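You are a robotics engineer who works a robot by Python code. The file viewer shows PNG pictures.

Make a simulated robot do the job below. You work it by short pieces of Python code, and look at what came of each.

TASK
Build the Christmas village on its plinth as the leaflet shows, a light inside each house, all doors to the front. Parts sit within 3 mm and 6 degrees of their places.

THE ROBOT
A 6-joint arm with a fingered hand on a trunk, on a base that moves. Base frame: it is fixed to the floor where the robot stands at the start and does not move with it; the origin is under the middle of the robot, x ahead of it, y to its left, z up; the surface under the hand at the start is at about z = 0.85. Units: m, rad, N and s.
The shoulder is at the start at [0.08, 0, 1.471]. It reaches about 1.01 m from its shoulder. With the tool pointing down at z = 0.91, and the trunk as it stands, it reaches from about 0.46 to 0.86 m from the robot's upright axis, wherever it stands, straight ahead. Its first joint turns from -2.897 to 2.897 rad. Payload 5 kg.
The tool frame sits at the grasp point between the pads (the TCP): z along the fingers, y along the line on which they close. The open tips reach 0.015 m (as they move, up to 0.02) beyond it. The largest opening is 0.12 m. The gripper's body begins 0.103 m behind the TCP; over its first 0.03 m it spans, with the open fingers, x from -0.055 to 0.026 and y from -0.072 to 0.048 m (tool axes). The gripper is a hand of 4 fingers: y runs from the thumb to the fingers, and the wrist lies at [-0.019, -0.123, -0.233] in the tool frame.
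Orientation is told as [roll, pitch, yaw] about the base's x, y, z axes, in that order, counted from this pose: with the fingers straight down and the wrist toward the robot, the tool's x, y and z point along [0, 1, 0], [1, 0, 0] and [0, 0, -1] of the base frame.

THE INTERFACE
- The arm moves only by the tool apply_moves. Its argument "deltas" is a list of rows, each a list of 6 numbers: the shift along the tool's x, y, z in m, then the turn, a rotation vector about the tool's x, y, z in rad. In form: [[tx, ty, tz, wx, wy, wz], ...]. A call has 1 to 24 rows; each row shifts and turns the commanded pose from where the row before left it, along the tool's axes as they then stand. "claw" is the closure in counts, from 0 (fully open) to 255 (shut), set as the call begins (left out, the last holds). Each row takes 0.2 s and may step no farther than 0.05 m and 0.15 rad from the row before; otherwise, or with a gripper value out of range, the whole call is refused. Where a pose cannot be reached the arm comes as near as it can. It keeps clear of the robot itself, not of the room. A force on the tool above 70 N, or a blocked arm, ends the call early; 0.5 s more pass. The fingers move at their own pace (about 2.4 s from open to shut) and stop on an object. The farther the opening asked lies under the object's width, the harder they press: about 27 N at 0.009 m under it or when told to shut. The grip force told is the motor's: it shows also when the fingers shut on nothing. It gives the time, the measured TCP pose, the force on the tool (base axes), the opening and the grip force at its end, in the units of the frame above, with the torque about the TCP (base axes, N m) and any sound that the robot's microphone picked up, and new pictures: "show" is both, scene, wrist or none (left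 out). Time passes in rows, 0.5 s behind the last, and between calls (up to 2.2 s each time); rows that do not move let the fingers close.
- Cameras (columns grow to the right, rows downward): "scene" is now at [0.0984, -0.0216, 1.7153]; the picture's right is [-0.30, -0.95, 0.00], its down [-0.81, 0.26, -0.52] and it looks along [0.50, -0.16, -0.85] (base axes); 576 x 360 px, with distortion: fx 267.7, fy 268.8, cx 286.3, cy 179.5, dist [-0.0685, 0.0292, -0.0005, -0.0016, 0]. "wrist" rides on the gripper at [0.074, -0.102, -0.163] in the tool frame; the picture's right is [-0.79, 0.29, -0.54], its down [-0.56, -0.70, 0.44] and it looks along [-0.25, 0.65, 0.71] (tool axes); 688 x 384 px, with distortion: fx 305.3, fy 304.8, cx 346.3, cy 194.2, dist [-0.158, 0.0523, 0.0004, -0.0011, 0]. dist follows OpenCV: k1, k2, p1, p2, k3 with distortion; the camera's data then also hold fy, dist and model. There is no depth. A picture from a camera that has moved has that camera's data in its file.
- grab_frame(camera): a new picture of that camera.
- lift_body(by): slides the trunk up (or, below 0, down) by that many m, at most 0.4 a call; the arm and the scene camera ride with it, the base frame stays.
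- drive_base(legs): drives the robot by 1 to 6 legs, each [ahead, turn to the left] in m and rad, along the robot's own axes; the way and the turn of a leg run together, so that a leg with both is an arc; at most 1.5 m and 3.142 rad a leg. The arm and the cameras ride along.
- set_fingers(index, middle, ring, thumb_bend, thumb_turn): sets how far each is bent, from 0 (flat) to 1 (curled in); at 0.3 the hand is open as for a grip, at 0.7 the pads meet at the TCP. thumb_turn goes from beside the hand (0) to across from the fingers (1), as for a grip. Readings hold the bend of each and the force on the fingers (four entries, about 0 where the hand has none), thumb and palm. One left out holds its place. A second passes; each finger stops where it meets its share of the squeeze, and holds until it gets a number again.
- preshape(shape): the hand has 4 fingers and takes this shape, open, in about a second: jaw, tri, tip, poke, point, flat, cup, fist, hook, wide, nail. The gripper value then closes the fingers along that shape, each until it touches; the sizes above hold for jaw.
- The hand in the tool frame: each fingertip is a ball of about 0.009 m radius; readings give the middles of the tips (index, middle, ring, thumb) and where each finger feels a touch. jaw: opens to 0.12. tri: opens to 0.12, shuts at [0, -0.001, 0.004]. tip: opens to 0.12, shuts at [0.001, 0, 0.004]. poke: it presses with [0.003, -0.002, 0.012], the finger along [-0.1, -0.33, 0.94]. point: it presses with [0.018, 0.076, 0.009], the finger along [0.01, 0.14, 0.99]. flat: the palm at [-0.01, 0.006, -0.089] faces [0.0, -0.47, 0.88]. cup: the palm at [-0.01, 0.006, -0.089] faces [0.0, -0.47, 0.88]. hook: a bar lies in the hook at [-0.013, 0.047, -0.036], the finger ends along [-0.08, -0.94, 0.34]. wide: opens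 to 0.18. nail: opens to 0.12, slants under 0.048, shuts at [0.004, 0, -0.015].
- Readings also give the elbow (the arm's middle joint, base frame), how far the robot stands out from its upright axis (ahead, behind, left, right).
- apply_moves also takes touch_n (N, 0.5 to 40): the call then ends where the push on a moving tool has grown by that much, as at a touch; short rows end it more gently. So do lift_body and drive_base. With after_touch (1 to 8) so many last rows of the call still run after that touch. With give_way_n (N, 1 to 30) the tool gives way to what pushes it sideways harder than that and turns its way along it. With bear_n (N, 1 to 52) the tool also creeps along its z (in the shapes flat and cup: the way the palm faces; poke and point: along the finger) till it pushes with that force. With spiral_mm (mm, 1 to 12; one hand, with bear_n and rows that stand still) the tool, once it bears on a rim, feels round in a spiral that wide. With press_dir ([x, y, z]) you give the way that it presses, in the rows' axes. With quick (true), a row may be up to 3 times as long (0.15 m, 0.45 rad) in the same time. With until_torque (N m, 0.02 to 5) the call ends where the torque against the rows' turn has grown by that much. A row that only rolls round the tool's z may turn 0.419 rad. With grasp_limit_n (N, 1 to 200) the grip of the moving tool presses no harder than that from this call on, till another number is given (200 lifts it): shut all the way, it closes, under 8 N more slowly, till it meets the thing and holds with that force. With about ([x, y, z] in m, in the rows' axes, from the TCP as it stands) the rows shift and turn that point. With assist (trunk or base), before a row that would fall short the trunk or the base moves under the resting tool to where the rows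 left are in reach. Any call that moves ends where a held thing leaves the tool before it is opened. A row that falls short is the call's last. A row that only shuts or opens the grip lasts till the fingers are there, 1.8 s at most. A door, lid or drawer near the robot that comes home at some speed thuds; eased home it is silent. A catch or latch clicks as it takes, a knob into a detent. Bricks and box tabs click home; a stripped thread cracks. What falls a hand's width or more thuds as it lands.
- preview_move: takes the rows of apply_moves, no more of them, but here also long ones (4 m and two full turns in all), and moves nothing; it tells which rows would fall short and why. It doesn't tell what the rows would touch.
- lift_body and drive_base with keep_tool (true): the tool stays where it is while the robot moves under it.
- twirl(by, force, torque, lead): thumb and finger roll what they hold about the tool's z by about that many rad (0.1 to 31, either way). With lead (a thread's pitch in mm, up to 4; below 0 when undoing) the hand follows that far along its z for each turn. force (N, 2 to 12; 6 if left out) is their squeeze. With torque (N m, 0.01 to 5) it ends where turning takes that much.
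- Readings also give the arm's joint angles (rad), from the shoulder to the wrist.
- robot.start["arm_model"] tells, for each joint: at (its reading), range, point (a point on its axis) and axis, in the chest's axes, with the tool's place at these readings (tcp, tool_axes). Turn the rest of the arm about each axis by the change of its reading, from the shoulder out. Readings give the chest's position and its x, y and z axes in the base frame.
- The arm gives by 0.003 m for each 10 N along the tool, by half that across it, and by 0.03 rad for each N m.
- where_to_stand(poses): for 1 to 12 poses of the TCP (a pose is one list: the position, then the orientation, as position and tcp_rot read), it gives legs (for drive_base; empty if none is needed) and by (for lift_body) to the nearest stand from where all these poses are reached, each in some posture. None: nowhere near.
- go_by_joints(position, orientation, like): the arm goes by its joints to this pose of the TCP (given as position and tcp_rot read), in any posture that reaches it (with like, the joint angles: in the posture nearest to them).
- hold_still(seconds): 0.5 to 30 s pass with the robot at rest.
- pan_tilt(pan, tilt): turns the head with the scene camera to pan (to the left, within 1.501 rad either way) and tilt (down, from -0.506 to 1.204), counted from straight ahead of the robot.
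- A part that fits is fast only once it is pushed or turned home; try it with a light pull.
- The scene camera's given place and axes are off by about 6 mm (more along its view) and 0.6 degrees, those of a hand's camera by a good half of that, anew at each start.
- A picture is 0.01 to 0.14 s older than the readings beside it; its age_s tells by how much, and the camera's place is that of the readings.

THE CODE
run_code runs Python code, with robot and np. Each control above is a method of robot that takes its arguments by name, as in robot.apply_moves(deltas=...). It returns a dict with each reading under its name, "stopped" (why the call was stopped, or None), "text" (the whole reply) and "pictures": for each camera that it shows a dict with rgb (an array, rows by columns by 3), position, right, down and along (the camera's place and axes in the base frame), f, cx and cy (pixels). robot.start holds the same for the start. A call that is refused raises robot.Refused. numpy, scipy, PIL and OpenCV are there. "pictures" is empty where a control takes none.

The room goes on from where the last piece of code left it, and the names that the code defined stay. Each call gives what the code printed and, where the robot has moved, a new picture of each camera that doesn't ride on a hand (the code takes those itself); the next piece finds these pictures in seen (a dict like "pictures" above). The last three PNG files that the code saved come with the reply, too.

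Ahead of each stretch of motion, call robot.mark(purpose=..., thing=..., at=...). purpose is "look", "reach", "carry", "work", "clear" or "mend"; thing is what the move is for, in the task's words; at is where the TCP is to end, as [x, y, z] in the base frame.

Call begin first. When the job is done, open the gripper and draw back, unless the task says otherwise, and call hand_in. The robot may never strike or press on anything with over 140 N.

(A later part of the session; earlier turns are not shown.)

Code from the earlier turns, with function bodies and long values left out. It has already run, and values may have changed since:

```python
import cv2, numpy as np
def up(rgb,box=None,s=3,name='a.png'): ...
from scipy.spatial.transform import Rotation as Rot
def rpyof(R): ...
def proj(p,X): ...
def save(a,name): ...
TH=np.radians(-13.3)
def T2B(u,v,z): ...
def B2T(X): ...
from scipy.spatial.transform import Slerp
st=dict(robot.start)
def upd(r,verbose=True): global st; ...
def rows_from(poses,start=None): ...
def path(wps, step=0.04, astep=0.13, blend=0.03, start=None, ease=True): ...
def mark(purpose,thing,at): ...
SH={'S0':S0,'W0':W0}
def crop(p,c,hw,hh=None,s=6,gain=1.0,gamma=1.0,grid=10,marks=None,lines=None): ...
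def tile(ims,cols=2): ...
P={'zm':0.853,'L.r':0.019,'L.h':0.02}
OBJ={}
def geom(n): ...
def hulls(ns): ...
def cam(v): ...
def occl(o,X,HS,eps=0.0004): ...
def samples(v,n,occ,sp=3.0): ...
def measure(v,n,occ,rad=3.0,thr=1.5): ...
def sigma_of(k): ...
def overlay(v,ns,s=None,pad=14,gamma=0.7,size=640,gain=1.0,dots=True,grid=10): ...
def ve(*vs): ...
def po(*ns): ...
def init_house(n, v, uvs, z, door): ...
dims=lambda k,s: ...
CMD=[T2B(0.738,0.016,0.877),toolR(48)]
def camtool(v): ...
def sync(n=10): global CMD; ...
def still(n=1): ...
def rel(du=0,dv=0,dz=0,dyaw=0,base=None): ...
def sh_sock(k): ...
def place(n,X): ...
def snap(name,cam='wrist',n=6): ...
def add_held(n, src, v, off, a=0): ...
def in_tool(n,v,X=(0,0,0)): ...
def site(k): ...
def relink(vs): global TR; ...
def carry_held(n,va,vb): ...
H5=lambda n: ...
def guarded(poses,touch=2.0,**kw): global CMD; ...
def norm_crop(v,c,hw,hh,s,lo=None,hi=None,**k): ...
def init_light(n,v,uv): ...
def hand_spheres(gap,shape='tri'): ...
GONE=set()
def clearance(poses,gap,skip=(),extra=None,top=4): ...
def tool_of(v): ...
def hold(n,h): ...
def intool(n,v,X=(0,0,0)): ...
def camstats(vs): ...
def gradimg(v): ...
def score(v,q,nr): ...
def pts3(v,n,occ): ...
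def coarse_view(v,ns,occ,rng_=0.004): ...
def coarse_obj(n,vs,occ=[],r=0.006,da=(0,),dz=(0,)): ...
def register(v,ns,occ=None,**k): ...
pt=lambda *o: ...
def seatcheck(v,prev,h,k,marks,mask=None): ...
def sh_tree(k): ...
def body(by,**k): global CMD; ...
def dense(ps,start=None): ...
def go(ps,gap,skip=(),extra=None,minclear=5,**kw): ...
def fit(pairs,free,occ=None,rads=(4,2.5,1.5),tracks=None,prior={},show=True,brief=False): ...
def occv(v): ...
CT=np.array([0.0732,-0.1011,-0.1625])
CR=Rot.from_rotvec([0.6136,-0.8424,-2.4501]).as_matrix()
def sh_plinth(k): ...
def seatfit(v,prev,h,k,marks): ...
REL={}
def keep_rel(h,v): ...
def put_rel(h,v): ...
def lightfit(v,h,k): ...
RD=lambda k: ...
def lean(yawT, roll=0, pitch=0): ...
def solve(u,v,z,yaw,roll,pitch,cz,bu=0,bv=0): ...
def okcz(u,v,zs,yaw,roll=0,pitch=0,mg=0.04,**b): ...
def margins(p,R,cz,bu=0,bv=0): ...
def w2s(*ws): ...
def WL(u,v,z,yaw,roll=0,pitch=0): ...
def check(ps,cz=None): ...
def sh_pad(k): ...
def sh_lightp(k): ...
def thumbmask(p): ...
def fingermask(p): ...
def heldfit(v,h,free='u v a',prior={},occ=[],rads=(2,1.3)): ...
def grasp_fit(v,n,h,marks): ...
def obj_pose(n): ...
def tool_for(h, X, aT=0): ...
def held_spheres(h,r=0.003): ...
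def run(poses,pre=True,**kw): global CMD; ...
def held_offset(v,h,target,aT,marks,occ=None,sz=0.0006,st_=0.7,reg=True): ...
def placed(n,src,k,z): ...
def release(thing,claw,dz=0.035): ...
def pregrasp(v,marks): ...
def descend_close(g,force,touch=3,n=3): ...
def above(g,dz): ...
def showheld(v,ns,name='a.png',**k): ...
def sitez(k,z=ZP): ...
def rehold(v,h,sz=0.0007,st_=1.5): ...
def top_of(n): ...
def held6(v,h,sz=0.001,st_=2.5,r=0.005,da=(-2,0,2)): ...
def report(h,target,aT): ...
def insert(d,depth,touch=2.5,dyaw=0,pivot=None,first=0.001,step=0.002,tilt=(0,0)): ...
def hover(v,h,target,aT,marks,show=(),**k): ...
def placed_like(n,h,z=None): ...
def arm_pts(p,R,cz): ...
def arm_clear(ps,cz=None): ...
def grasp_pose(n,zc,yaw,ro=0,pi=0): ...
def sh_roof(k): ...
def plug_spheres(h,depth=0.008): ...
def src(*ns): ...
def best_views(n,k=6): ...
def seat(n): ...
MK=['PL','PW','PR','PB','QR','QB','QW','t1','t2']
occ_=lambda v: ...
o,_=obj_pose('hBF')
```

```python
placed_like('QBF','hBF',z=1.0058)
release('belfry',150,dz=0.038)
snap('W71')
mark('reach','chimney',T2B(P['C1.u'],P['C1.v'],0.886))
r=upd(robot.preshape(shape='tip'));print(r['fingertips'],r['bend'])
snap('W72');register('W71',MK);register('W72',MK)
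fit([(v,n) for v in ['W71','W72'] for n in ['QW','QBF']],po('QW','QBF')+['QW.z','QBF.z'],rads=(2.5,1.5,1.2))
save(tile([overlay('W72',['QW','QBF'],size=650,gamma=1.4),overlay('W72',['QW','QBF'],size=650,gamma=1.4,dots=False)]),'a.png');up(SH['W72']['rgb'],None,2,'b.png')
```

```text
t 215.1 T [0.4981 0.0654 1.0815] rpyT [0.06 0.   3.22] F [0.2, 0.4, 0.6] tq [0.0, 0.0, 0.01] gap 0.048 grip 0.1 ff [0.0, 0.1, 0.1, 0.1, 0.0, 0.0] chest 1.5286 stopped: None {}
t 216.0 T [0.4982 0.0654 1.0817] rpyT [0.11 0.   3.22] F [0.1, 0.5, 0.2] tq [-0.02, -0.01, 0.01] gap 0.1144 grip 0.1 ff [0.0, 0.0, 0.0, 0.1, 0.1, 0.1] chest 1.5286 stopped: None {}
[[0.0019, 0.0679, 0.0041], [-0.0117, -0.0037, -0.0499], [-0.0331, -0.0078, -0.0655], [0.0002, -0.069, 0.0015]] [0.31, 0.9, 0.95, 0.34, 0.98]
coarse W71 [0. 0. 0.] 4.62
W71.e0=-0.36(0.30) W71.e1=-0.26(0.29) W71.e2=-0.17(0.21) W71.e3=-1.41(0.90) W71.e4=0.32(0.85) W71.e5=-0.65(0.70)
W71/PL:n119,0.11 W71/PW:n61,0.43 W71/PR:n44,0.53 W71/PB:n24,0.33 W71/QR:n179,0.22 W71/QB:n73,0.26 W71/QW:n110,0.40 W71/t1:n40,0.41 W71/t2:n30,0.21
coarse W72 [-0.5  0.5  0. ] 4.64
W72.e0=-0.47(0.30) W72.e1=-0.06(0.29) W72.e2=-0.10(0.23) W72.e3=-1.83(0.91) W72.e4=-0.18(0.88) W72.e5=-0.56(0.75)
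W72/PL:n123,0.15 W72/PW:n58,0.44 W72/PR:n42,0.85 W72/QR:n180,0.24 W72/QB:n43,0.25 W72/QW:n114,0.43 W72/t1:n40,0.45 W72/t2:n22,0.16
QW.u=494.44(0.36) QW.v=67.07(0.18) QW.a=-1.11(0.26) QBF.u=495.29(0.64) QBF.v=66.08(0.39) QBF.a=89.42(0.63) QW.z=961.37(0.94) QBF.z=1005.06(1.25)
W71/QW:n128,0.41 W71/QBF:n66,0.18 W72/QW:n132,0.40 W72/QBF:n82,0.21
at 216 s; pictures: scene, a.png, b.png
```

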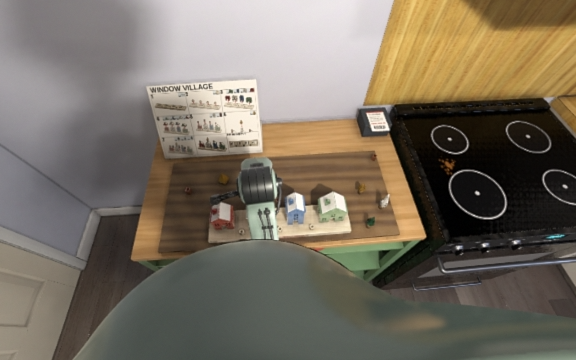

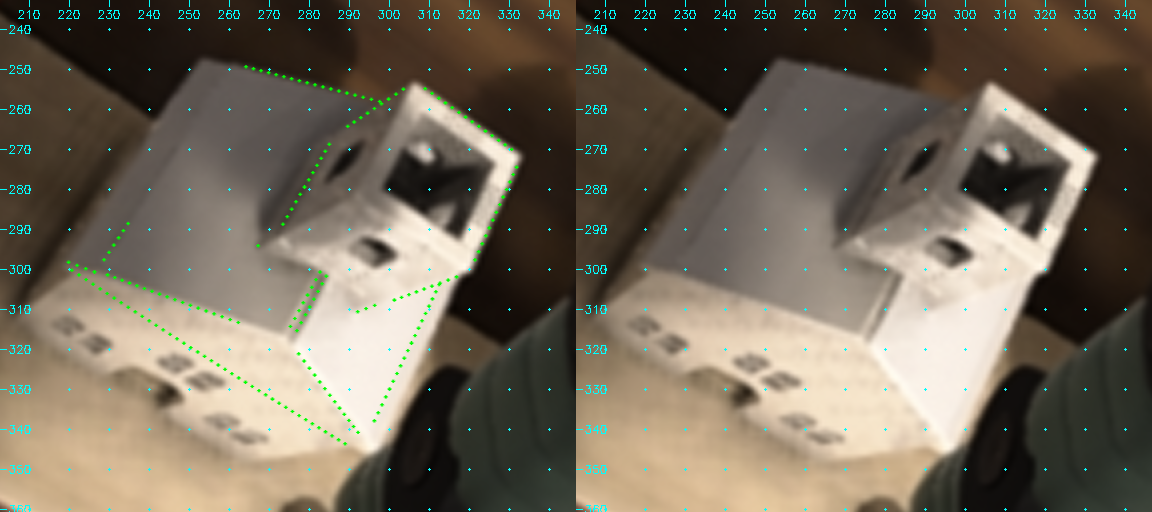

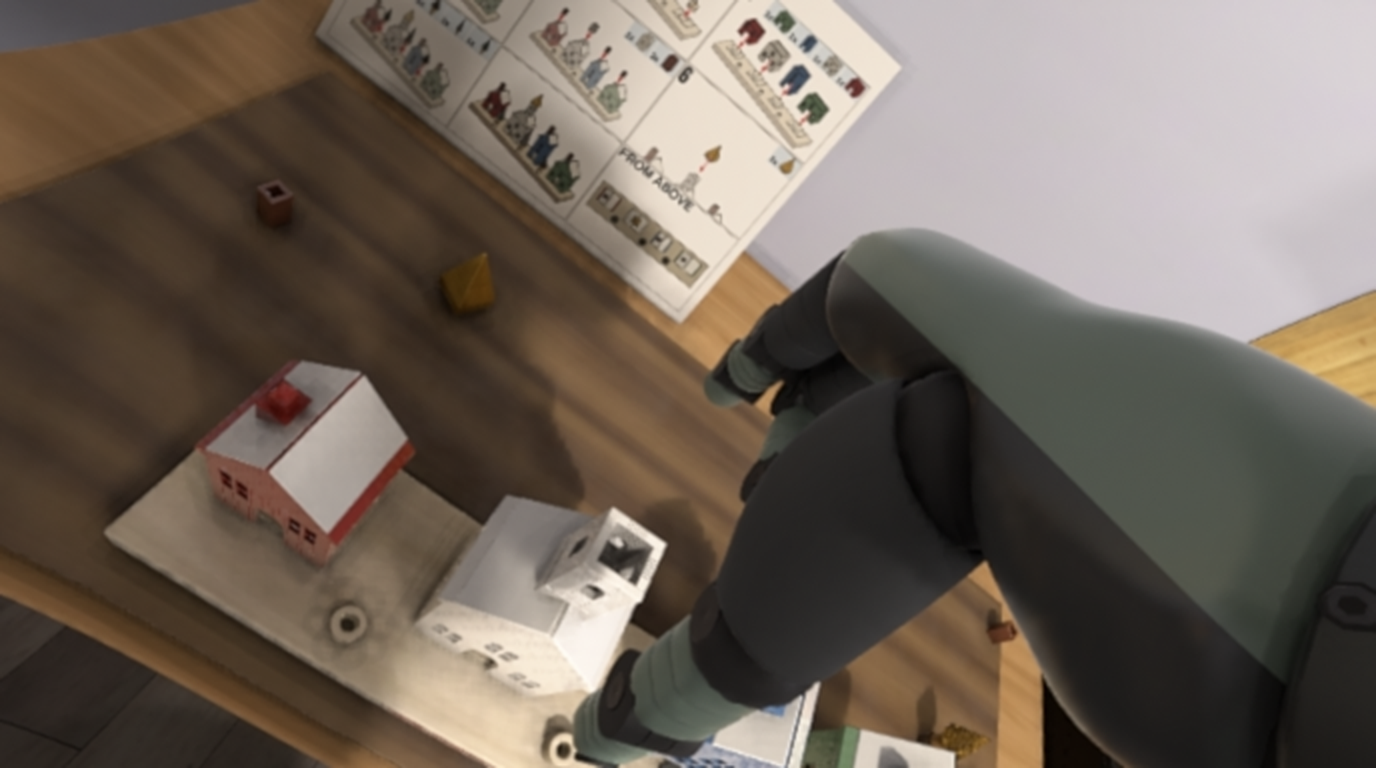

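```python
_hs_tri=hand_spheres
SHAPE='tip'
def hand_spheres(gap,shape=None):
    shape=shape or SHAPE
    if shape=='tri': return _hs_tri(gap)
    h=gap/2+0.009;S=[]
    def chain(pts,r):
        for a,b in zip(pts[:-1],pts[1:]):
            for t in np.linspace(0,1,5): S.append(np.r_[np.array(a)*(1-t)+np.array(b)*t,r])
    k=0.034+0.45*h*0.6
    chain([(0.002,h,0.006),(0.004,h*0.85+0.014,-0.018)],0.0095);chain([(0.004,h*0.85+0.014,-0.018),(0.006,k,-0.045),(0.011,0.03,-0.09)],0.0125)
    chain([(0,-h,0.006),(0,-h*0.85-0.016,-0.016)],0.010);chain([(0,-h*0.85-0.016,-0.016),(0,-k-0.004,-0.04)],0.013);chain([(0,-k-0.004,-0.04),(0,-0.04,-0.095)],0.02)
    chain([(-0.034,-0.006,-0.07),(-0.035,0.0,-0.04),(-0.036,0.025,-0.035),(-0.037,0.035,-0.09)],0.012)
    chain([(-0.0117,-0.004,-0.05),(-0.013,0.012,-0.032)],0.0095);chain([(-0.013,0.012,-0.032),(-0.014,0.037,-0.04),(-0.014,0.03,-0.09)],0.012)
    for x in (-0.04,-0.015,0.008): chain([(x,0.03,-0.105),(x,-0.04,-0.125),(x,-0.09,-0.19)],0.021)
    S.append([0.074,-0.102,-0.165,0.025]);return np.array(S)
P['QBF.u'],P['QBF.v'],P['QBF.z']=B2T(seat('QW'))
zc=0.862+0.0175
for yaw in (P['C1.a'],P['C1.a']-90,P['C1.a']+90):
  for ro,pi in ((0,0),(0,10),(0,20),(10,0),(-10,0),(20,0),(-20,0)):
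    g=grasp_pose('C1',zc,yaw,ro,pi)
    print(round(yaw),ro,pi,check([g]),clearance(path([g],start=above(g,0.16),step=0.01),0.034,skip=['C1']),arm_clear([g]))
```

```text
14 0 0 (0.893, 0.1878) [('QB', -8), ('PL', -7), ('PB', -3), ('QBF', 5)] [('QBF', 30), ('QB', 35)]
14 0 10 (0.74, 0.1722) [('QB', -5), ('PL', -4), ('QBF', -4), ('PB', -1)] [('QBF', 25), ('QB', 50)]
14 0 20 (0.584, 0.1467) [('PL', -3), ('QB', -1), ('PB', 1), ('QBF', 6)] [('QBF', 34), ('QB', 60)]
14 10 0 (0.855, 0.1974) [('PL', -7), ('QW', -1), ('QB', -1), ('PW', 1)] [('QBF', 9), ('QB', 35)]
14 -10 0 (0.847, 0.1702) [('QB', -15), ('PB', -12), ('PL', -7), ('pB', 6)] [('QB', 28), ('QG', 47)]
14 20 0 (0.85, 0.1985) [('QBF', -16), ('QW', -15), ('PW', -10), ('PL', -7)] [('QBF', 2), ('QB', 27)]
14 -20 0 (0.775, 0.146) [('QB', -15), ('PB', -14), ('PL', -7), ('pB', 3)] [('QB', 15), ('QG', 33)]
-76 0 0 (0.401, 0.1372) [('QBF', -16), ('QB', -12), ('PB', -7), ('QW', -5)] [('QBF', 9), ('QW', 38)]
-76 0 10 (0.39, 0.1467) [('QB', -11), ('PB', -6), ('QBF', 5), ('PL', 12)] [('QBF', 27), ('QB', 53)]
-76 0 20 (0.371, 0.1473) [('QB', -10), ('PB', -5), ('pB', 12), ('PL', 14)] [('QBF', 34), ('QB', 59)]
-76 10 0 (0.295, 0.1058) [('QW', 7), ('PB', 7), ('QB', 7), ('PL', 12)] [('QBF', 9), ('QW', 38)]
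-76 -10 0 (0.536, 0.1618) [('QB', -26), ('PB', -19), ('QBF', -18), ('QW', -6)] [('QBF', 2), ('QW', 31)]
-76 20 0 (0.223, 0.0693) [('PL', 14), ('QB', 16), ('QW', 16), ('PB', 17)] [('QBF', 8), ('QW', 31)]
-76 -20 0 (0.698, 0.178) [('PB', -31), ('QB', -31), ('QBF', -19), ('QW', -18)] [('QBF', -12), ('QW', 17)]
104 0 0 (0.219, 0.059) [('PL', 8), ('QW', 8), ('PW', 10), ('QB', 13)] [('QB', 42), ('QBF', 52)]
104 0 10 (0.242, 0.0844) [('QW', 4), ('PL', 4), ('PW', 5), ('QB', 16)] [('QBF', 41), ('QB', 53)]
104 0 20 (0.275, 0.1035) [('QW', -1), ('PW', 1), ('PL', 3), ('QBF', 15)] [('QBF', 37), ('QB', 62)]
104 10 0 (0.268, 0.0877) [('QW', -6), ('QB', -3), ('PB', -2), ('PW', 0)] [('QB', 35), ('QG', 53)]
104 -10 0 (0.215, 0.0253) [('PL', 9), ('QW', 23), ('PW', 25), ('pW', 29)] [('QB', 44), ('QG', 58)]
104 20 0 (0.341, 0.1099) [('QB', -20), ('QW', -10), ('PB', -9), ('PW', -7)] [('QB', 27), ('QG', 46)]
104 -20 0 (0.354, -0.0118) [('PL', 12), ('QW', 26), ('PW', 28), ('pW', 32)] [('QB', 63), ('QBF', 65)]
at 216 s; pictures: none, as the robot has not moved
```

```python
for yaw,ro in ((P['C1.a']-90,16),(P['C1.a']+90,-8)):
    g=grasp_pose('C1',zc,yaw,ro,0);pre=above(g,0.03)
    mid=(T2B(0.575,0.035,1.075),Slerp([0,1],Rot.from_matrix([CMD[1],g[1]]))([0.55]).as_matrix()[0])
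    ps=path([mid,(g[0]+T2B(0.015,0,0.12),g[1]),pre],step=0.035,astep=0.14)
    print(round(yaw),len(ps),check(ps),check([g]),arm_clear(ps),clearance(dense(ps),0.04),clearance(path([g],start=pre,step=0.005),0.03,skip=['C1']))
    print(robot.preview_move(deltas=rows_from(ps+[g]))['text'][:200])
    s=B2T(seat('QB'));gp=WL(s[0],s[1],s[2]+0.022,0,ro,0);print(' place',check([gp,above(gp,0.04)]),clearance([gp],0.016),clearance([gp],0.035))
```

```text
-76 14 (0.017, 0.1027) (0.248, 0.0844) [('QBF', 35), ('QW', 64)] [('C1', 11), ('QB', 12), ('PB', 13), ('QW', 15)] [('QW', 11), ('QB', 12), ('PB', 13), ('PL', 14)]
every row is in reach
fingertips at the last pose, as now bent (base frame): [[0.554, -0.198, 0.879], [0.556, -0.126, 0.935], [0.54, -0.122, 0.956], [0.552, -0.061, 0.882]]
 place (0.235, 0.3512) [('QB', 3), ('PB', 36), ('QBF', 50), ('PW', 60)] [('QB', 7), ('PB', 36), ('QBF', 50), ('PW', 60)]
104 17 (-0.07, 0.0494) (0.21, 0.0323) [('QBF', 63), ('QB', 65)] [('C1', 11), ('PL', 17), ('QBF', 19), ('QW', 22)] [('PL', 9), ('QW', 23), ('PW', 24), ('QB', 28)]
would fall short: row 12, 13 (row 12: joint 5 at its end (1 is at the shoulder); short by 0.011 m and 0.122 rad; another posture of the arm reaches the last pose; with assist the robot looks for a pla
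 place (0.287, 0.3358) [('QB', 3), ('PB', 36), ('PW', 58), ('QG', 59)] [('QB', 8), ('PB', 36), ('PW', 57), ('QG', 59)]
at 216 s; pictures: scene
```

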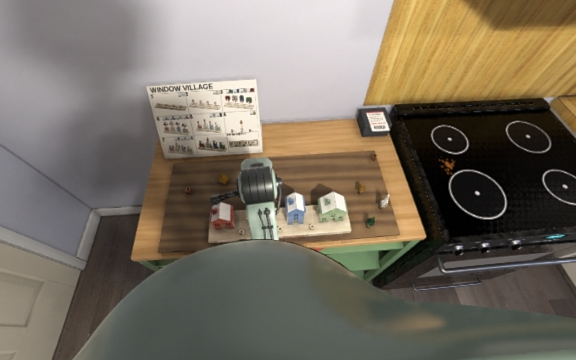

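```python
gC=grasp_pose('C1',zc,P['C1.a']-90,16,0);pre=above(gC,0.03);sl=Slerp([0,1],Rot.from_matrix([CMD[1],gC[1]]))
ps=path([(T2B(0.60,0.035,1.075),sl([0.45]).as_matrix()[0]),(gC[0]+T2B(0.025,0,0.095),gC[1]),pre],step=0.035,astep=0.14)
print(len(ps),check(ps),arm_clear(ps),clearance(dense(ps[:6]),0.114),clearance(dense(ps[:9]),0.07))
mark('reach','chimney',gC[0])
go(ps,0.036,claw=182)
print(st['fingertips'])
err=pregrasp('W73',['PL','C1','PB','QB','PG','QG','TGo','C2']);save(overlay('W73',['C1'],size=600,pad=25),'b.png')
```

```text
14 (0.074, 0.1027) [('QBF', 35), ('QW', 64)] [('QBF', 17), ('QW', 37), ('QB', 78), ('PB', 81)] [('QBF', 19), ('QW', 31), ('PW', 41), ('QB', 49)]
rows 14 clear [('C1', 11), ('QB', 12), ('PB', 13), ('QW', 15)] ik (0.074, 0.1027)
t 219.3 T [0.5684 0.0015 0.9123] rpyT [-1.621e+01  6.000e-02 -7.585e+01] F [0.2, 0.1, -0.2] tq [0.01, 0.02, -0.01] gap 0.0355 grip 0.1 ff [0.0, 0.0, 0.0, 0.0, 0.0, 0.1] chest 1.5279 stopped: None {}
[[0.0004, 0.0263, 0.0041], [-0.0119, -0.0035, -0.0561], [-0.0329, -0.0077, -0.0652], [-0.0003, -0.0262, 0.004]]
coarse W73 [-1.5  0.5  2. ] 3.79
W73.e0=-0.53(0.31) W73.e1=-0.28(0.33) W73.e2=0.60(0.40) W73.e3=-0.41(1.00) W73.e4=-0.90(1.13) W73.e5=1.45(0.95)
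W73/PL:n75,0.18 W73/C1:n44,0.55 W73/PB:n28,0.13 W73/QB:n7,0.94 W73/TGo:n23,0.77 W73/C2:n22,0.38
tool error [-0.46 -0.84 -1.99] [-0.03  0.15  0.  ]
at 219 s; pictures: scene, a.png, b.png
```

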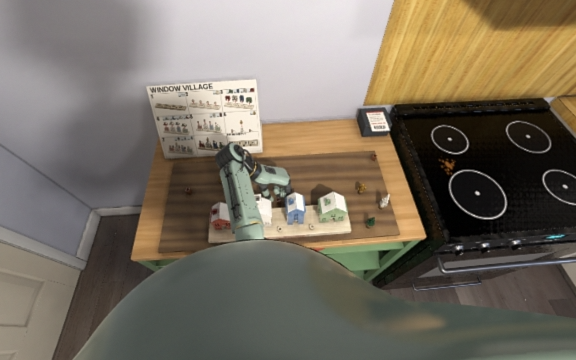

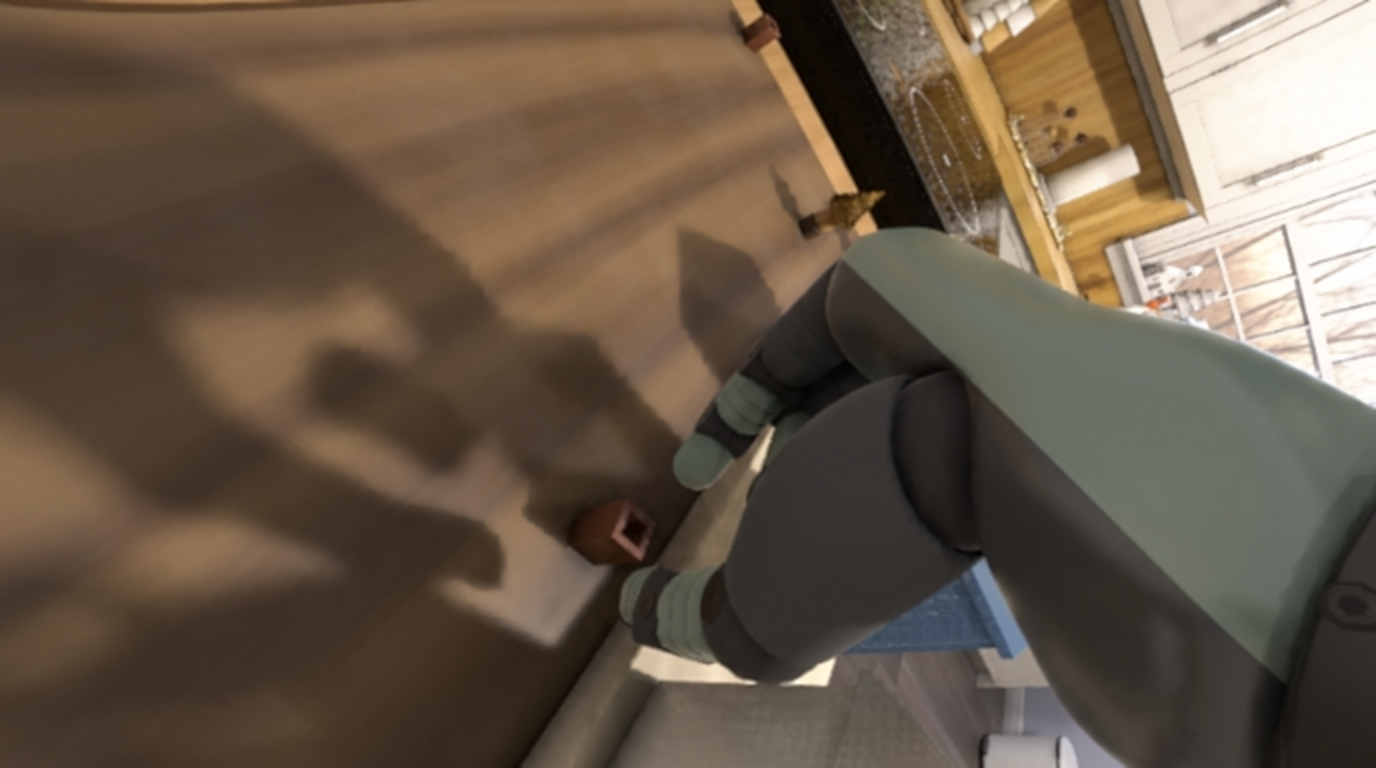

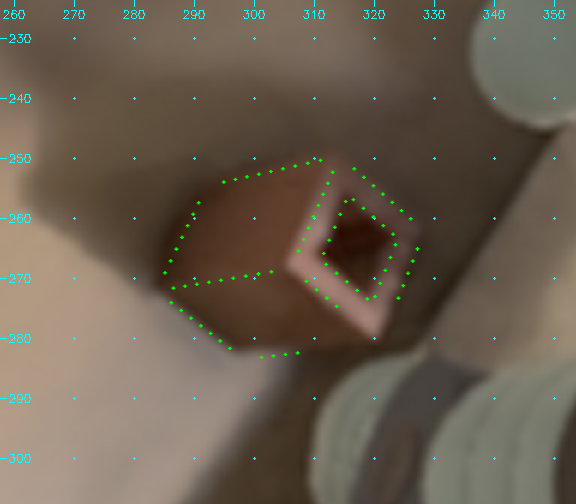

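```python
fit([(v,'C1') for v in ['W7','W8','W73','W22','W23','W37']]+[(v,'C3') for v in ['W58','W59','W62','W63']]+[(v,'C2') for v in ['W52','W53','W66','W67']]+[('W73',n) for n in ['PL','PB','C2']],po('C1','C2','C3')+dims('C1','dwht')+ve('W73'),rads=(2,1.3,1.0))
tp,tR=tool_of('W73');err=B2T(tp-CMD[0]);print(np.round(err*1000,2))
def ov(v,ns,size=420,pad=8,gain=1.6,**k):
    keep=dict(OBJ)
    for n in list(OBJ):
        if (n[0]=='h' or n in GONE) and n not in ns: del OBJ[n]
    try: return overlay(v,ns,size=size,pad=pad,gain=gain,**k)
    finally: OBJ.clear();OBJ.update(keep)
save(tile([ov('W73',['C1']),ov('W8',['C1']),ov('W7',['C1']),ov('W59',['C3']),ov('W53',['C2']),ov('W67',['C2'])],3),'a.png')
```

```text
C1.u=567.26(0.07) C1.v=0.94(0.08) C1.a=13.78(0.83) C2.u=737.83(0.13) C2.v=-411.14(0.16) C2.a=-36.15(1.19) C3.u=637.87(0.10) C3.v=343.96(0.11) C3.a=-12.26(1.21) C1.d=15.90(0.11) C1.w=15.87(0.11) C1.h=25.28(0.17) C1.t=3.33(0.08)
W7/C1:n56,0.15 W8/C1:n78,0.19 W73/C1:n43,0.68 W37/C1:n38,0.29 W58/C3:n45,0.15 W59/C3:n59,0.19 W62/C3:n38,0.34 W63/C3:n36,0.83 W52/C2:n36,0.18 W53/C2:n42,0.20 W66/C2:n37,0.41 W67/C2:n34,0.57 W73/PL:n73,0.20 W73/PB:n28,0.13 W73/C2:n23,0.43
[-0.34 -0.74 -1.8 ]
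at 219 s; pictures: a.png
```

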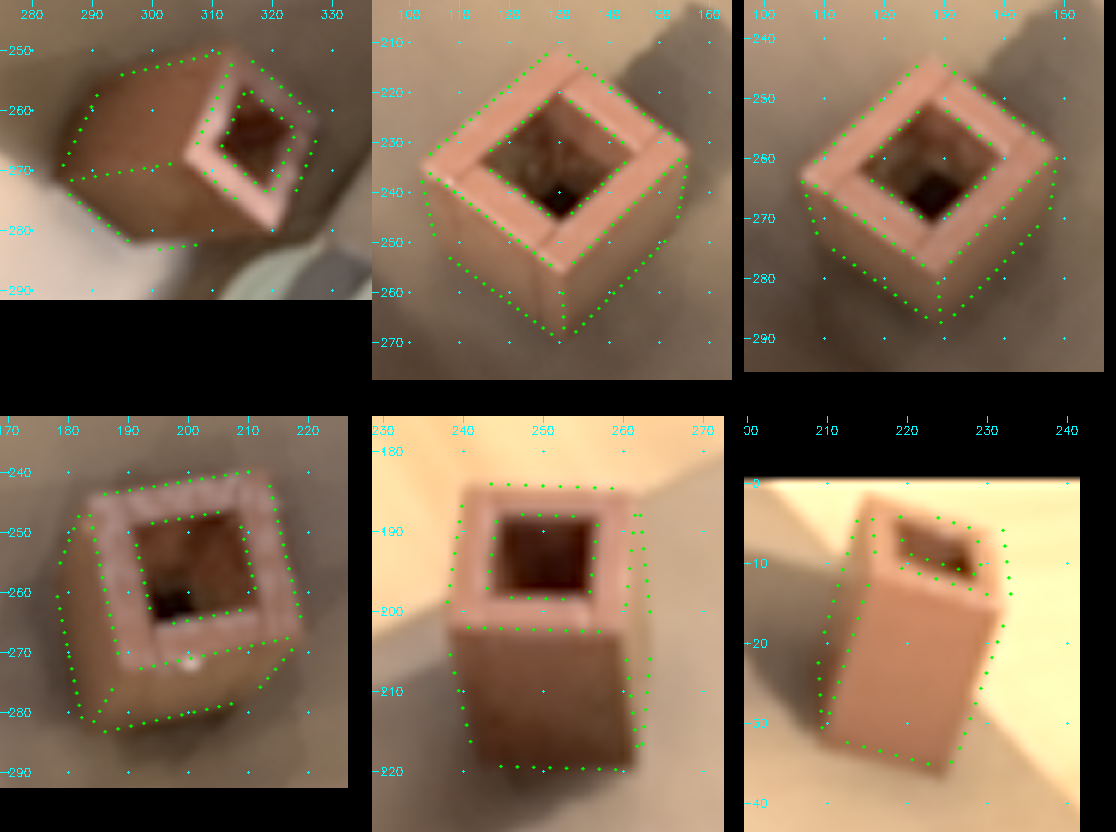

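```python
fit([('W73','C1')],['C1.u','C1.v'],rads=(2,1.3))
gC=grasp_pose('C1',zc,P['C1.a']-90,16,0)
g=(gC[0]-T2B(err[0],err[1],-0.0012),gC[1])
descend_close(g,7)
snap('W74');register('W74',['PL','C1','PB','TGo','C2']);hold('C1','hC1');held6('W74','hC1',sz=0.0005,r=0.003);keep_rel('hC1','W74');showheld('W74',['hC1'],gain=1.5)
```

```text
C1.u=568.17(0.23) C1.v=1.21(0.21)
W73/C1:n45,0.17
t 220.9 T [0.5685 0.0019 0.8852] rpyT [-1.621e+01  6.000e-02 -7.585e+01] F [-0.3, 0.8, -0.9] tq [0.01, 0.0, 0.02] gap 0.0355 grip 0.1 ff [0.0, 0.0, 0.0, 0.0, 0.0, 0.0] chest 1.5278 stopped: None {}
[[0.0004, 0.0263, 0.0041], [-0.0119, -0.0035, -0.0561], [-0.0329, -0.0077, -0.0652], [-0.0003, -0.0262, 0.004]] None
t 223.0 T [0.5686 0.002  0.8851] rpyT [-1.621e+01  6.000e-02 -7.585e+01] F [-0.3, 0.0, 0.4] tq [-0.01, 0.02, -0.01] gap 0.0129 grip 7.1 ff [5.9, 0.1, 0.0, 0.0, 5.9, 0.0] chest 1.5278 stopped: None {}
[[0.0024, 0.0138, 0.0048], [-0.0112, -0.0037, -0.0668], [-0.0331, -0.0062, -0.0747], [0.0004, -0.0156, 0.0022]] [[0.0019, 0.0081, 0.0047], None, None, [0.0005, -0.0077, 0.0033]]
coarse W74 [-1.  0.  2.] 4.22
W74.e0=-0.53(0.30) W74.e1=-0.38(0.36) W74.e2=0.43(0.41) W74.e3=0.09(1.03) W74.e4=-1.18(1.14) W74.e5=0.34(1.01)
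W74/PL:n53,0.11 W74/C1:n12,0.59 W74/PB:n32,0.22 W74/TGo:n28,0.66 W74/C2:n15,0.31
coarse hC1 3.34 0 [-0.6  0.6  0. ]
hC1.u=567.74(0.69) hC1.v=1.89(0.95) hC1.a=15.76(5.08) hC1.z=862.03(0.50) hC1.tx=0.17(2.15) hC1.ty=-0.15(1.53)
W74/hC1:n25,0.15
in tool [ 0.0051 -0.0013  0.0221]
at 223 s; pictures: scene, a.png
```

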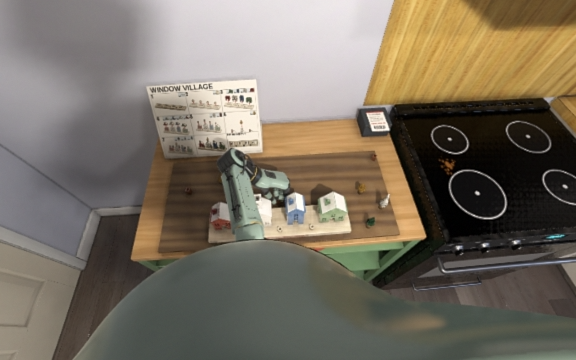

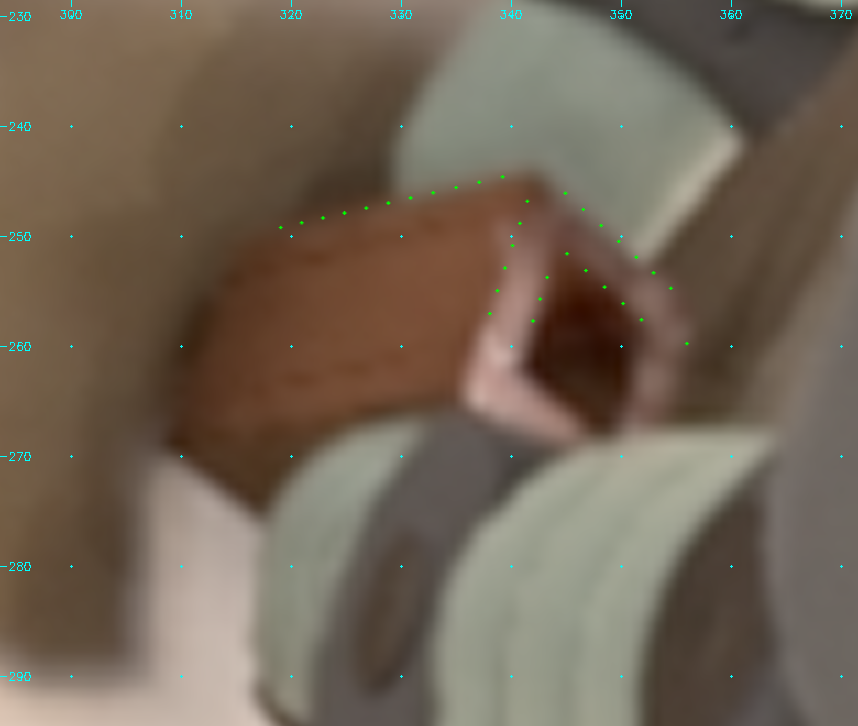

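```python
_thumb0=thumbmask
TIGHT=None
def thumbmask(p):
    if p.get('tight') is None and TIGHT is None: return _thumb0(p)
    poly=p.get('tight') if p.get('tight') is not None else TIGHT;p['tight']=poly
    m=np.zeros((384,688),np.uint8)
    cv2.fillPoly(m,[np.array([(688,200),(600,155),(520,138),(460,108),(425,114),(410,140),(440,190),(400,210),(380,240),(362,262),(355,292),(356,325),(372,335),(390,335),(420,322),(490,290),(540,384),(688,384)]).astype(int)],1)
    cv2.fillPoly(m,[np.round(np.array(poly)).astype(int)],1);return m>0
TIGHT=[(315,277),(319,269),(325,266),(333,264),(339,265),(346,267),(365,265),(365,325),(340,315),(322,303),(315,292)]
held6('W74','hC1',sz=0.0005,r=0.002);keep_rel('hC1','W74');showheld('W74',['hC1'],gain=1.5)
```

```text
coarse hC1 3.49 0 [8.67361738e-16 8.67361738e-16 0.00000000e+00]
hC1.u=567.82(0.65) hC1.v=2.20(0.72) hC1.a=15.08(3.08) hC1.z=862.03(0.49) hC1.tx=1.09(1.49) hC1.ty=-0.46(1.41)
W74/hC1:n35,0.15
in tool [ 0.0052 -0.0015  0.0221]
at 223 s; pictures: a.png
```

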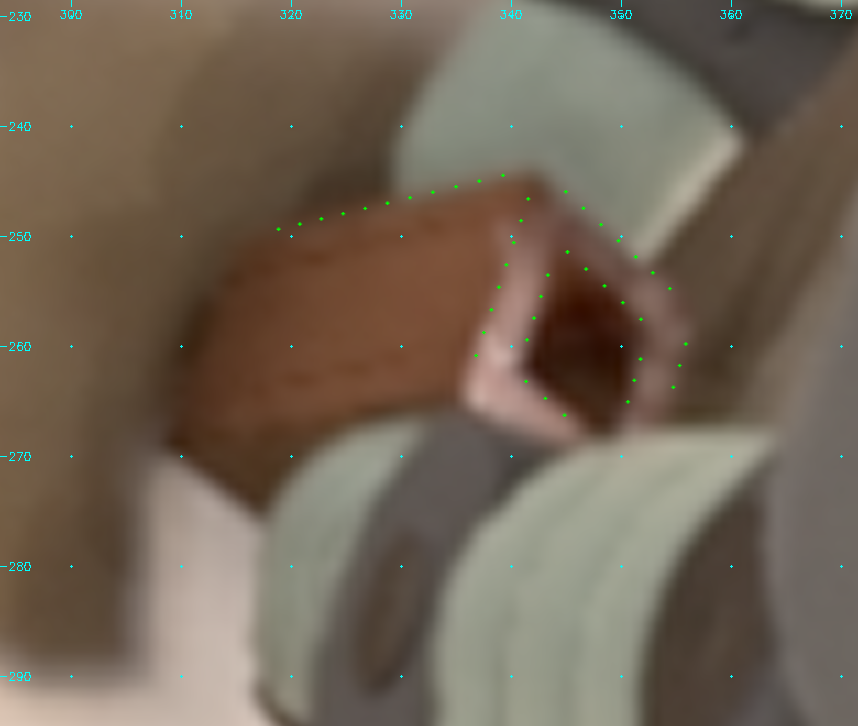

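```python
def showheld(v,ns,name='a.png',**k):
    SH[v]['heldmode']=True;save(ov(v,ns,**{'size':900,'gain':1.0,**k}),name);SH[v]['heldmode']=False
showheld('W74',['hC1'],gain=1.5,size=700)
goal=tool_for('hC1',seat('QB')+[0,0,0.0125],P['QB.a']+90);e=np.degrees(rpyof(Rot.from_euler('z',-TH).as_matrix()@goal[1]));print(B2T(goal[0]),e)
sl=Slerp([0,1],Rot.from_matrix([CMD[1],goal[1]]));RS=lambda t:sl([t]).as_matrix()[0]
ps=path([rel(du=0.012,dz=0.06),(T2B(0.595,-0.02,1.04),RS(0.3)),(T2B(0.53,-0.038,1.068),RS(0.85)),above(goal,0.018),goal],step=0.035,astep=0.14,blend=0.02)
print(len(ps),clearance(dense(ps[:-1]),0.016,extra=held_spheres('hC1')),check(ps),arm_clear(ps))
for p in ps: print(np.round(B2T(p[0]),3),clearance([p],0.016,extra=held_spheres('hC1'),top=2),check([p]))
```

```text
[ 0.49446545 -0.03923219  1.04394624] [-16.5038377   -1.14350027  -1.371951  ]
13 [('QW', 14), ('PB', 16), ('QB', 17), ('PL', 18)] (0.122, 0.0927) [('QBF', 25), ('QW', 54)]
[0.573 0.002 0.903] [('QB', 17), ('QW', 17)] (0.203, 0.0927)
[0.58  0.001 0.936] [('QB', 23), ('QW', 24)] (0.136, 0.107)
[ 0.585 -0.004  0.969] [('QB', 29), ('PB', 30)] (0.122, 0.1323)
[ 0.59  -0.011  1.002] [('QW', 37), ('QB', 37)] (0.135, 0.1618)
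[ 0.593 -0.018  1.032] [('QB', 48), ('PB', 49)] (0.155, 0.1908)
[ 0.585 -0.023  1.044] [('QBF', 37), ('QB', 39)] (0.196, 0.2199)
[ 0.573 -0.026  1.05 ] [('QBF', 25), ('QB', 37)] (0.246, 0.2485)
[ 0.56  -0.03   1.055] [('QB', 29), ('QBF', 31)] (0.296, 0.2761)
[ 0.548 -0.033  1.06 ] [('QB', 26), ('QBF', 39)] (0.345, 0.3023)
[ 0.536 -0.036  1.065] [('QB', 27), ('QBF', 47)] (0.388, 0.3267)
[ 0.517 -0.038  1.066] [('QB', 26), ('QBF', 54)] (0.318, 0.351)
[ 0.497 -0.039  1.057] [('QB', 17), ('PB', 55)] (0.267, 0.367)
[ 0.494 -0.039  1.044] [('QB', 4), ('PB', 42)] (0.288, 0.3604)
at 223 s; pictures: a.png
```

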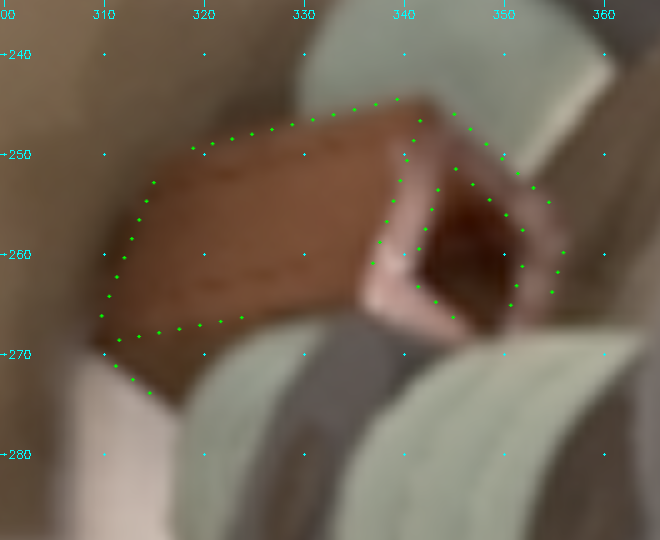

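```python
def tool_at(h,X,R): return (X-R@(CT+CR.T@REL[h][1]),R)
goal=tool_at('hC1',seat('QB')+[0,0,0.0125],lean(-0.7,16,0))
sl=Slerp([0,1],Rot.from_matrix([CMD[1],goal[1]]));RS=lambda t:sl([t]).as_matrix()[0]
ps=path([rel(du=0.012,dz=0.06),(T2B(0.595,-0.025,1.04),RS(0.3)),(T2B(0.53,-0.038,1.068),RS(0.85)),above(goal,0.018),goal],step=0.035,astep=0.14,blend=0.02)
mark('carry','chimney',goal[0]-[0,0,0.0125])
go(ps,0.016,extra=held_spheres('hC1'),minclear=3)
MK=['PL','PW','PB','QB','QW','QBF','QG','PG','t2','t3','t1','QR']
d,da=hover('W75','hC1',lambda:seat('QB'),P['QB.a']+90,MK,show=['QB'],r=0.002,sz=0.0006,st_=2)
```

```text
rows 13 clear [('QB', 4), ('QW', 14), ('PB', 16), ('PL', 18)] ik (0.124, 0.0928)
t 226.2 T [ 0.495  -0.0391  1.0429] rpyT [-15.7    0.17  -0.74] F [-0.7, 0.1, -0.5] tq [0.04, 0.01, 0.0] gap 0.0128 grip 7.4 ff [6.0, 0.1, 0.0, 0.0, 6.0, 0.0] chest 1.5278 stopped: None {}
coarse W75 [-1.5  0.   0. ] 4.77
W75.e0=-1.01(0.14) W75.e1=-0.01(0.16) W75.e2=-0.76(0.14) W75.e3=0.20(0.58) W75.e4=0.34(0.56) W75.e5=0.56(0.48)
W75/PL:n221,0.13 W75/PW:n74,0.44 W75/PB:n78,0.32 W75/QB:n123,0.62 W75/QW:n170,0.39 W75/QBF:n125,0.41 W75/QG:n118,0.70 W75/PG:n32,0.23 W75/t2:n40,0.20 W75/t3:n40,0.16 W75/t1:n24,0.57 W75/QR:n84,0.74
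coarse hC1 4.22 2 [-0.6  0.4  0. ]
hC1.u=493.81(0.60) hC1.v=-38.89(0.60) hC1.a=92.12(2.13) hC1.z=1019.92(0.58) hC1.tx=1.63(1.35) hC1.ty=-1.35(1.22)
W75/hC1:n35,0.14
in tool [ 0.0057 -0.0022  0.0219]
target minus part [ -0.45  -1.57 -11.17] turn -2.32 tilt fix about u,v [-1.29 -1.68]
at 226 s; pictures: scene, a.png, b.png
```

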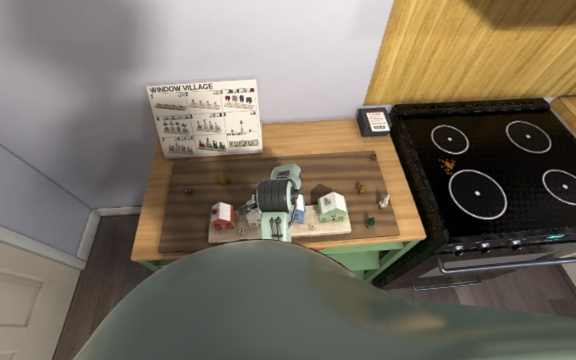

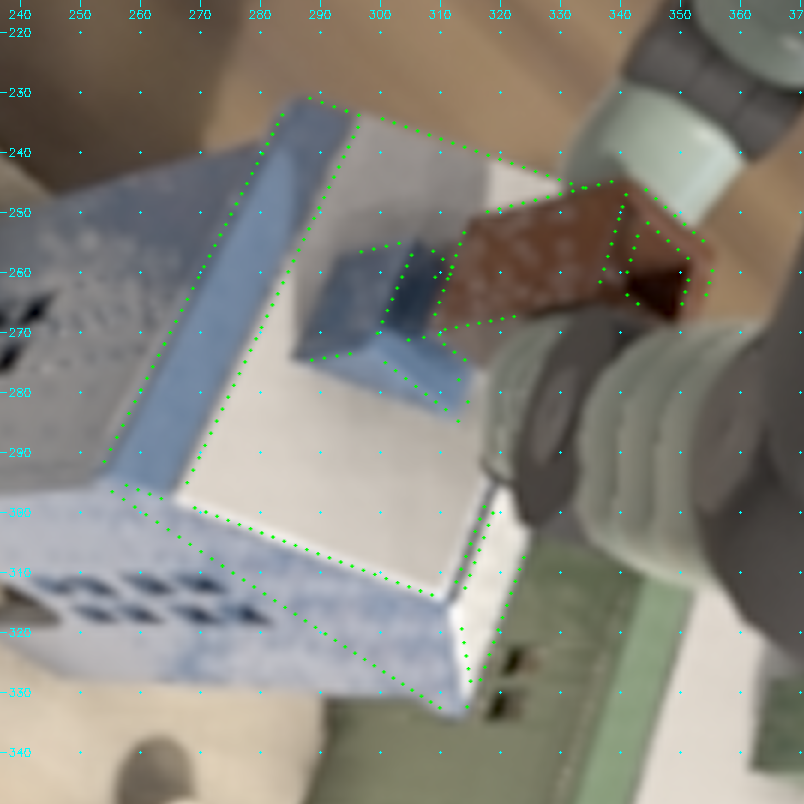

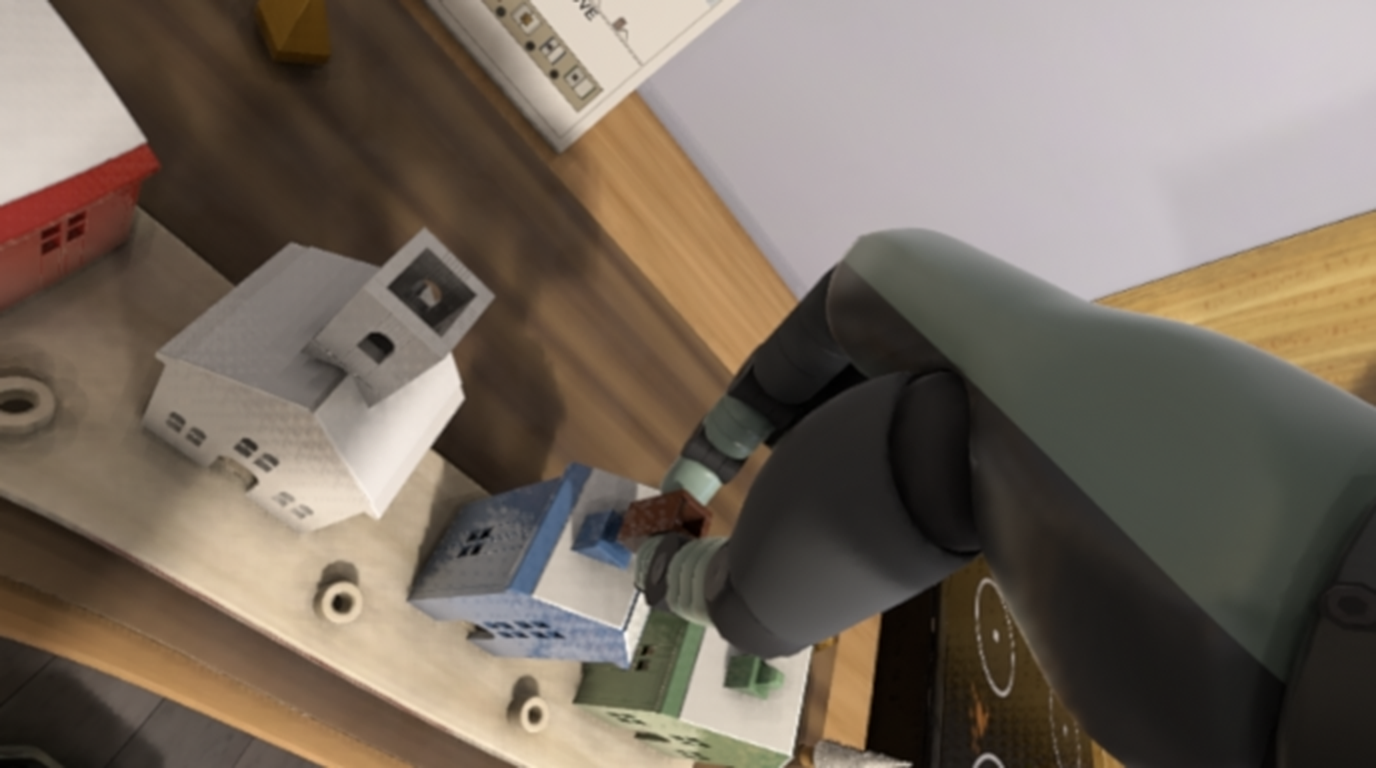

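```python
occ_=lambda v:[n for n in OBJ if n not in GONE and n[0]!='h' and not (n=='QBF' and int(v[1:])<71) and not (n=='QG' and int(v[1:])<65) and not (n=='QW' and int(v[1:])<61)]+(['hC1'] if v=='W75' else [])
print({k:round(P['QB.'+k],4) for k in 'uvaz'},P['RB.sv'],P['RB.sh'])
vv=['W60','W61','W64','W65','W68','W69','W70','W75']
fit([(v,'QB') for v in vv]+[('W75',n) for n in ['PL','t2','t3','PB','QW']],po('QB')+['QB.z','RB.sv','RB.sh','RB.h','RB.w']+ve('W75'),occ=occ_,rads=(2,1.3,1.0))
print(np.round(B2T(seat('QB')),4))
fit([('W75','QB')],ve('W75')[:3],occ=occ_,rads=(1.5,1.0),show=2)
put_rel('hC1','W75');held6('W75','hC1',sz=0.0006,r=0.001,st_=2,da=(0,))
d,da=report('hC1',seat('QB'),P['QB.a']+90)
def ovbox(v,ns,c,hw,hh,s=12,gain=1.2,gamma=0.7,dots=True):
    k=cam(v);im=crop(k,np.array(c),hw,hh,s=s,gamma=gamma,gain=gain,grid=10);o=np.array([int(round(c[0]-hw)),int(round(c[1]-hh))]);SH[v]['heldmode']=True
    if dots:
        for n in ns:
            for x in samples(v,n,[m for m in OBJ if m in ns or (m[0]!='h' and m not in GONE)],sp=1.5)[2]: cv2.circle(im,tuple(int(round(t*16)) for t in ((x-o+0.5)*s-0.5)),20,(0,255,0),-1,cv2.LINE_AA,4)
    SH[v]['heldmode']=False;return im
save(tile([ovbox('W75',['QB','hC1'],(320,264),42,26,s=14),ovbox('W75',['QB','hC1'],(320,264),42,26,s=14,dots=False)],1),'a.png')
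save(tile([ovbox(v,['QB'],proj(cam(v),seat('QB')[None])[0],28,24,s=10) for v in ['W61','W64','W65','W70']],2),'b.png')
```

```text
{'u': np.float64(0.4933), 'v': np.float64(-0.0544), 'a': np.float64(-0.205), 'z': np.float64(0.9804)} 0.013922331794665814 0.028315242258664667
QB.u=493.12(0.05) QB.v=-54.36(0.03) QB.a=-0.49(0.08) QB.z=980.24(0.10) RB.sv=13.95(0.08) RB.sh=28.56(0.14) RB.h=31.39(0.13) RB.w=63.81(0.11)
W60/QB:n118,0.49 W61/QB:n125,0.28 W64/QB:n276,0.17 W65/QB:n280,0.18 W68/QB:n123,0.24 W69/QB:n122,0.26 W70/QB:n127,0.23 W75/QB:n118,0.29 W75/PL:n219,0.14 W75/t2:n40,0.15 W75/t3:n40,0.22 W75/PB:n77,0.24 W75/QW:n167,0.33
[ 0.4932 -0.0404  1.0088]
W75.e0=-0.47(0.14) W75.e1=-0.13(0.18) W75.e2=0.01(0.48)
W75/QB:n122,0.18
coarse hC1 4.2 0 [-0.6  0.3  0. ]
hC1.u=494.20(0.60) hC1.v=-39.51(0.61) hC1.a=91.96(2.15) hC1.z=1019.70(0.58) hC1.tx=1.76(1.36) hC1.ty=-1.39(1.23)
W75/hC1:n35,0.15
in tool [ 0.0057 -0.0022  0.0219]
target minus part [ -0.96  -0.91 -10.9 ] turn -2.44 tilt fix about u,v [-1.33 -1.81]
at 226 s; pictures: a.png, b.png
```

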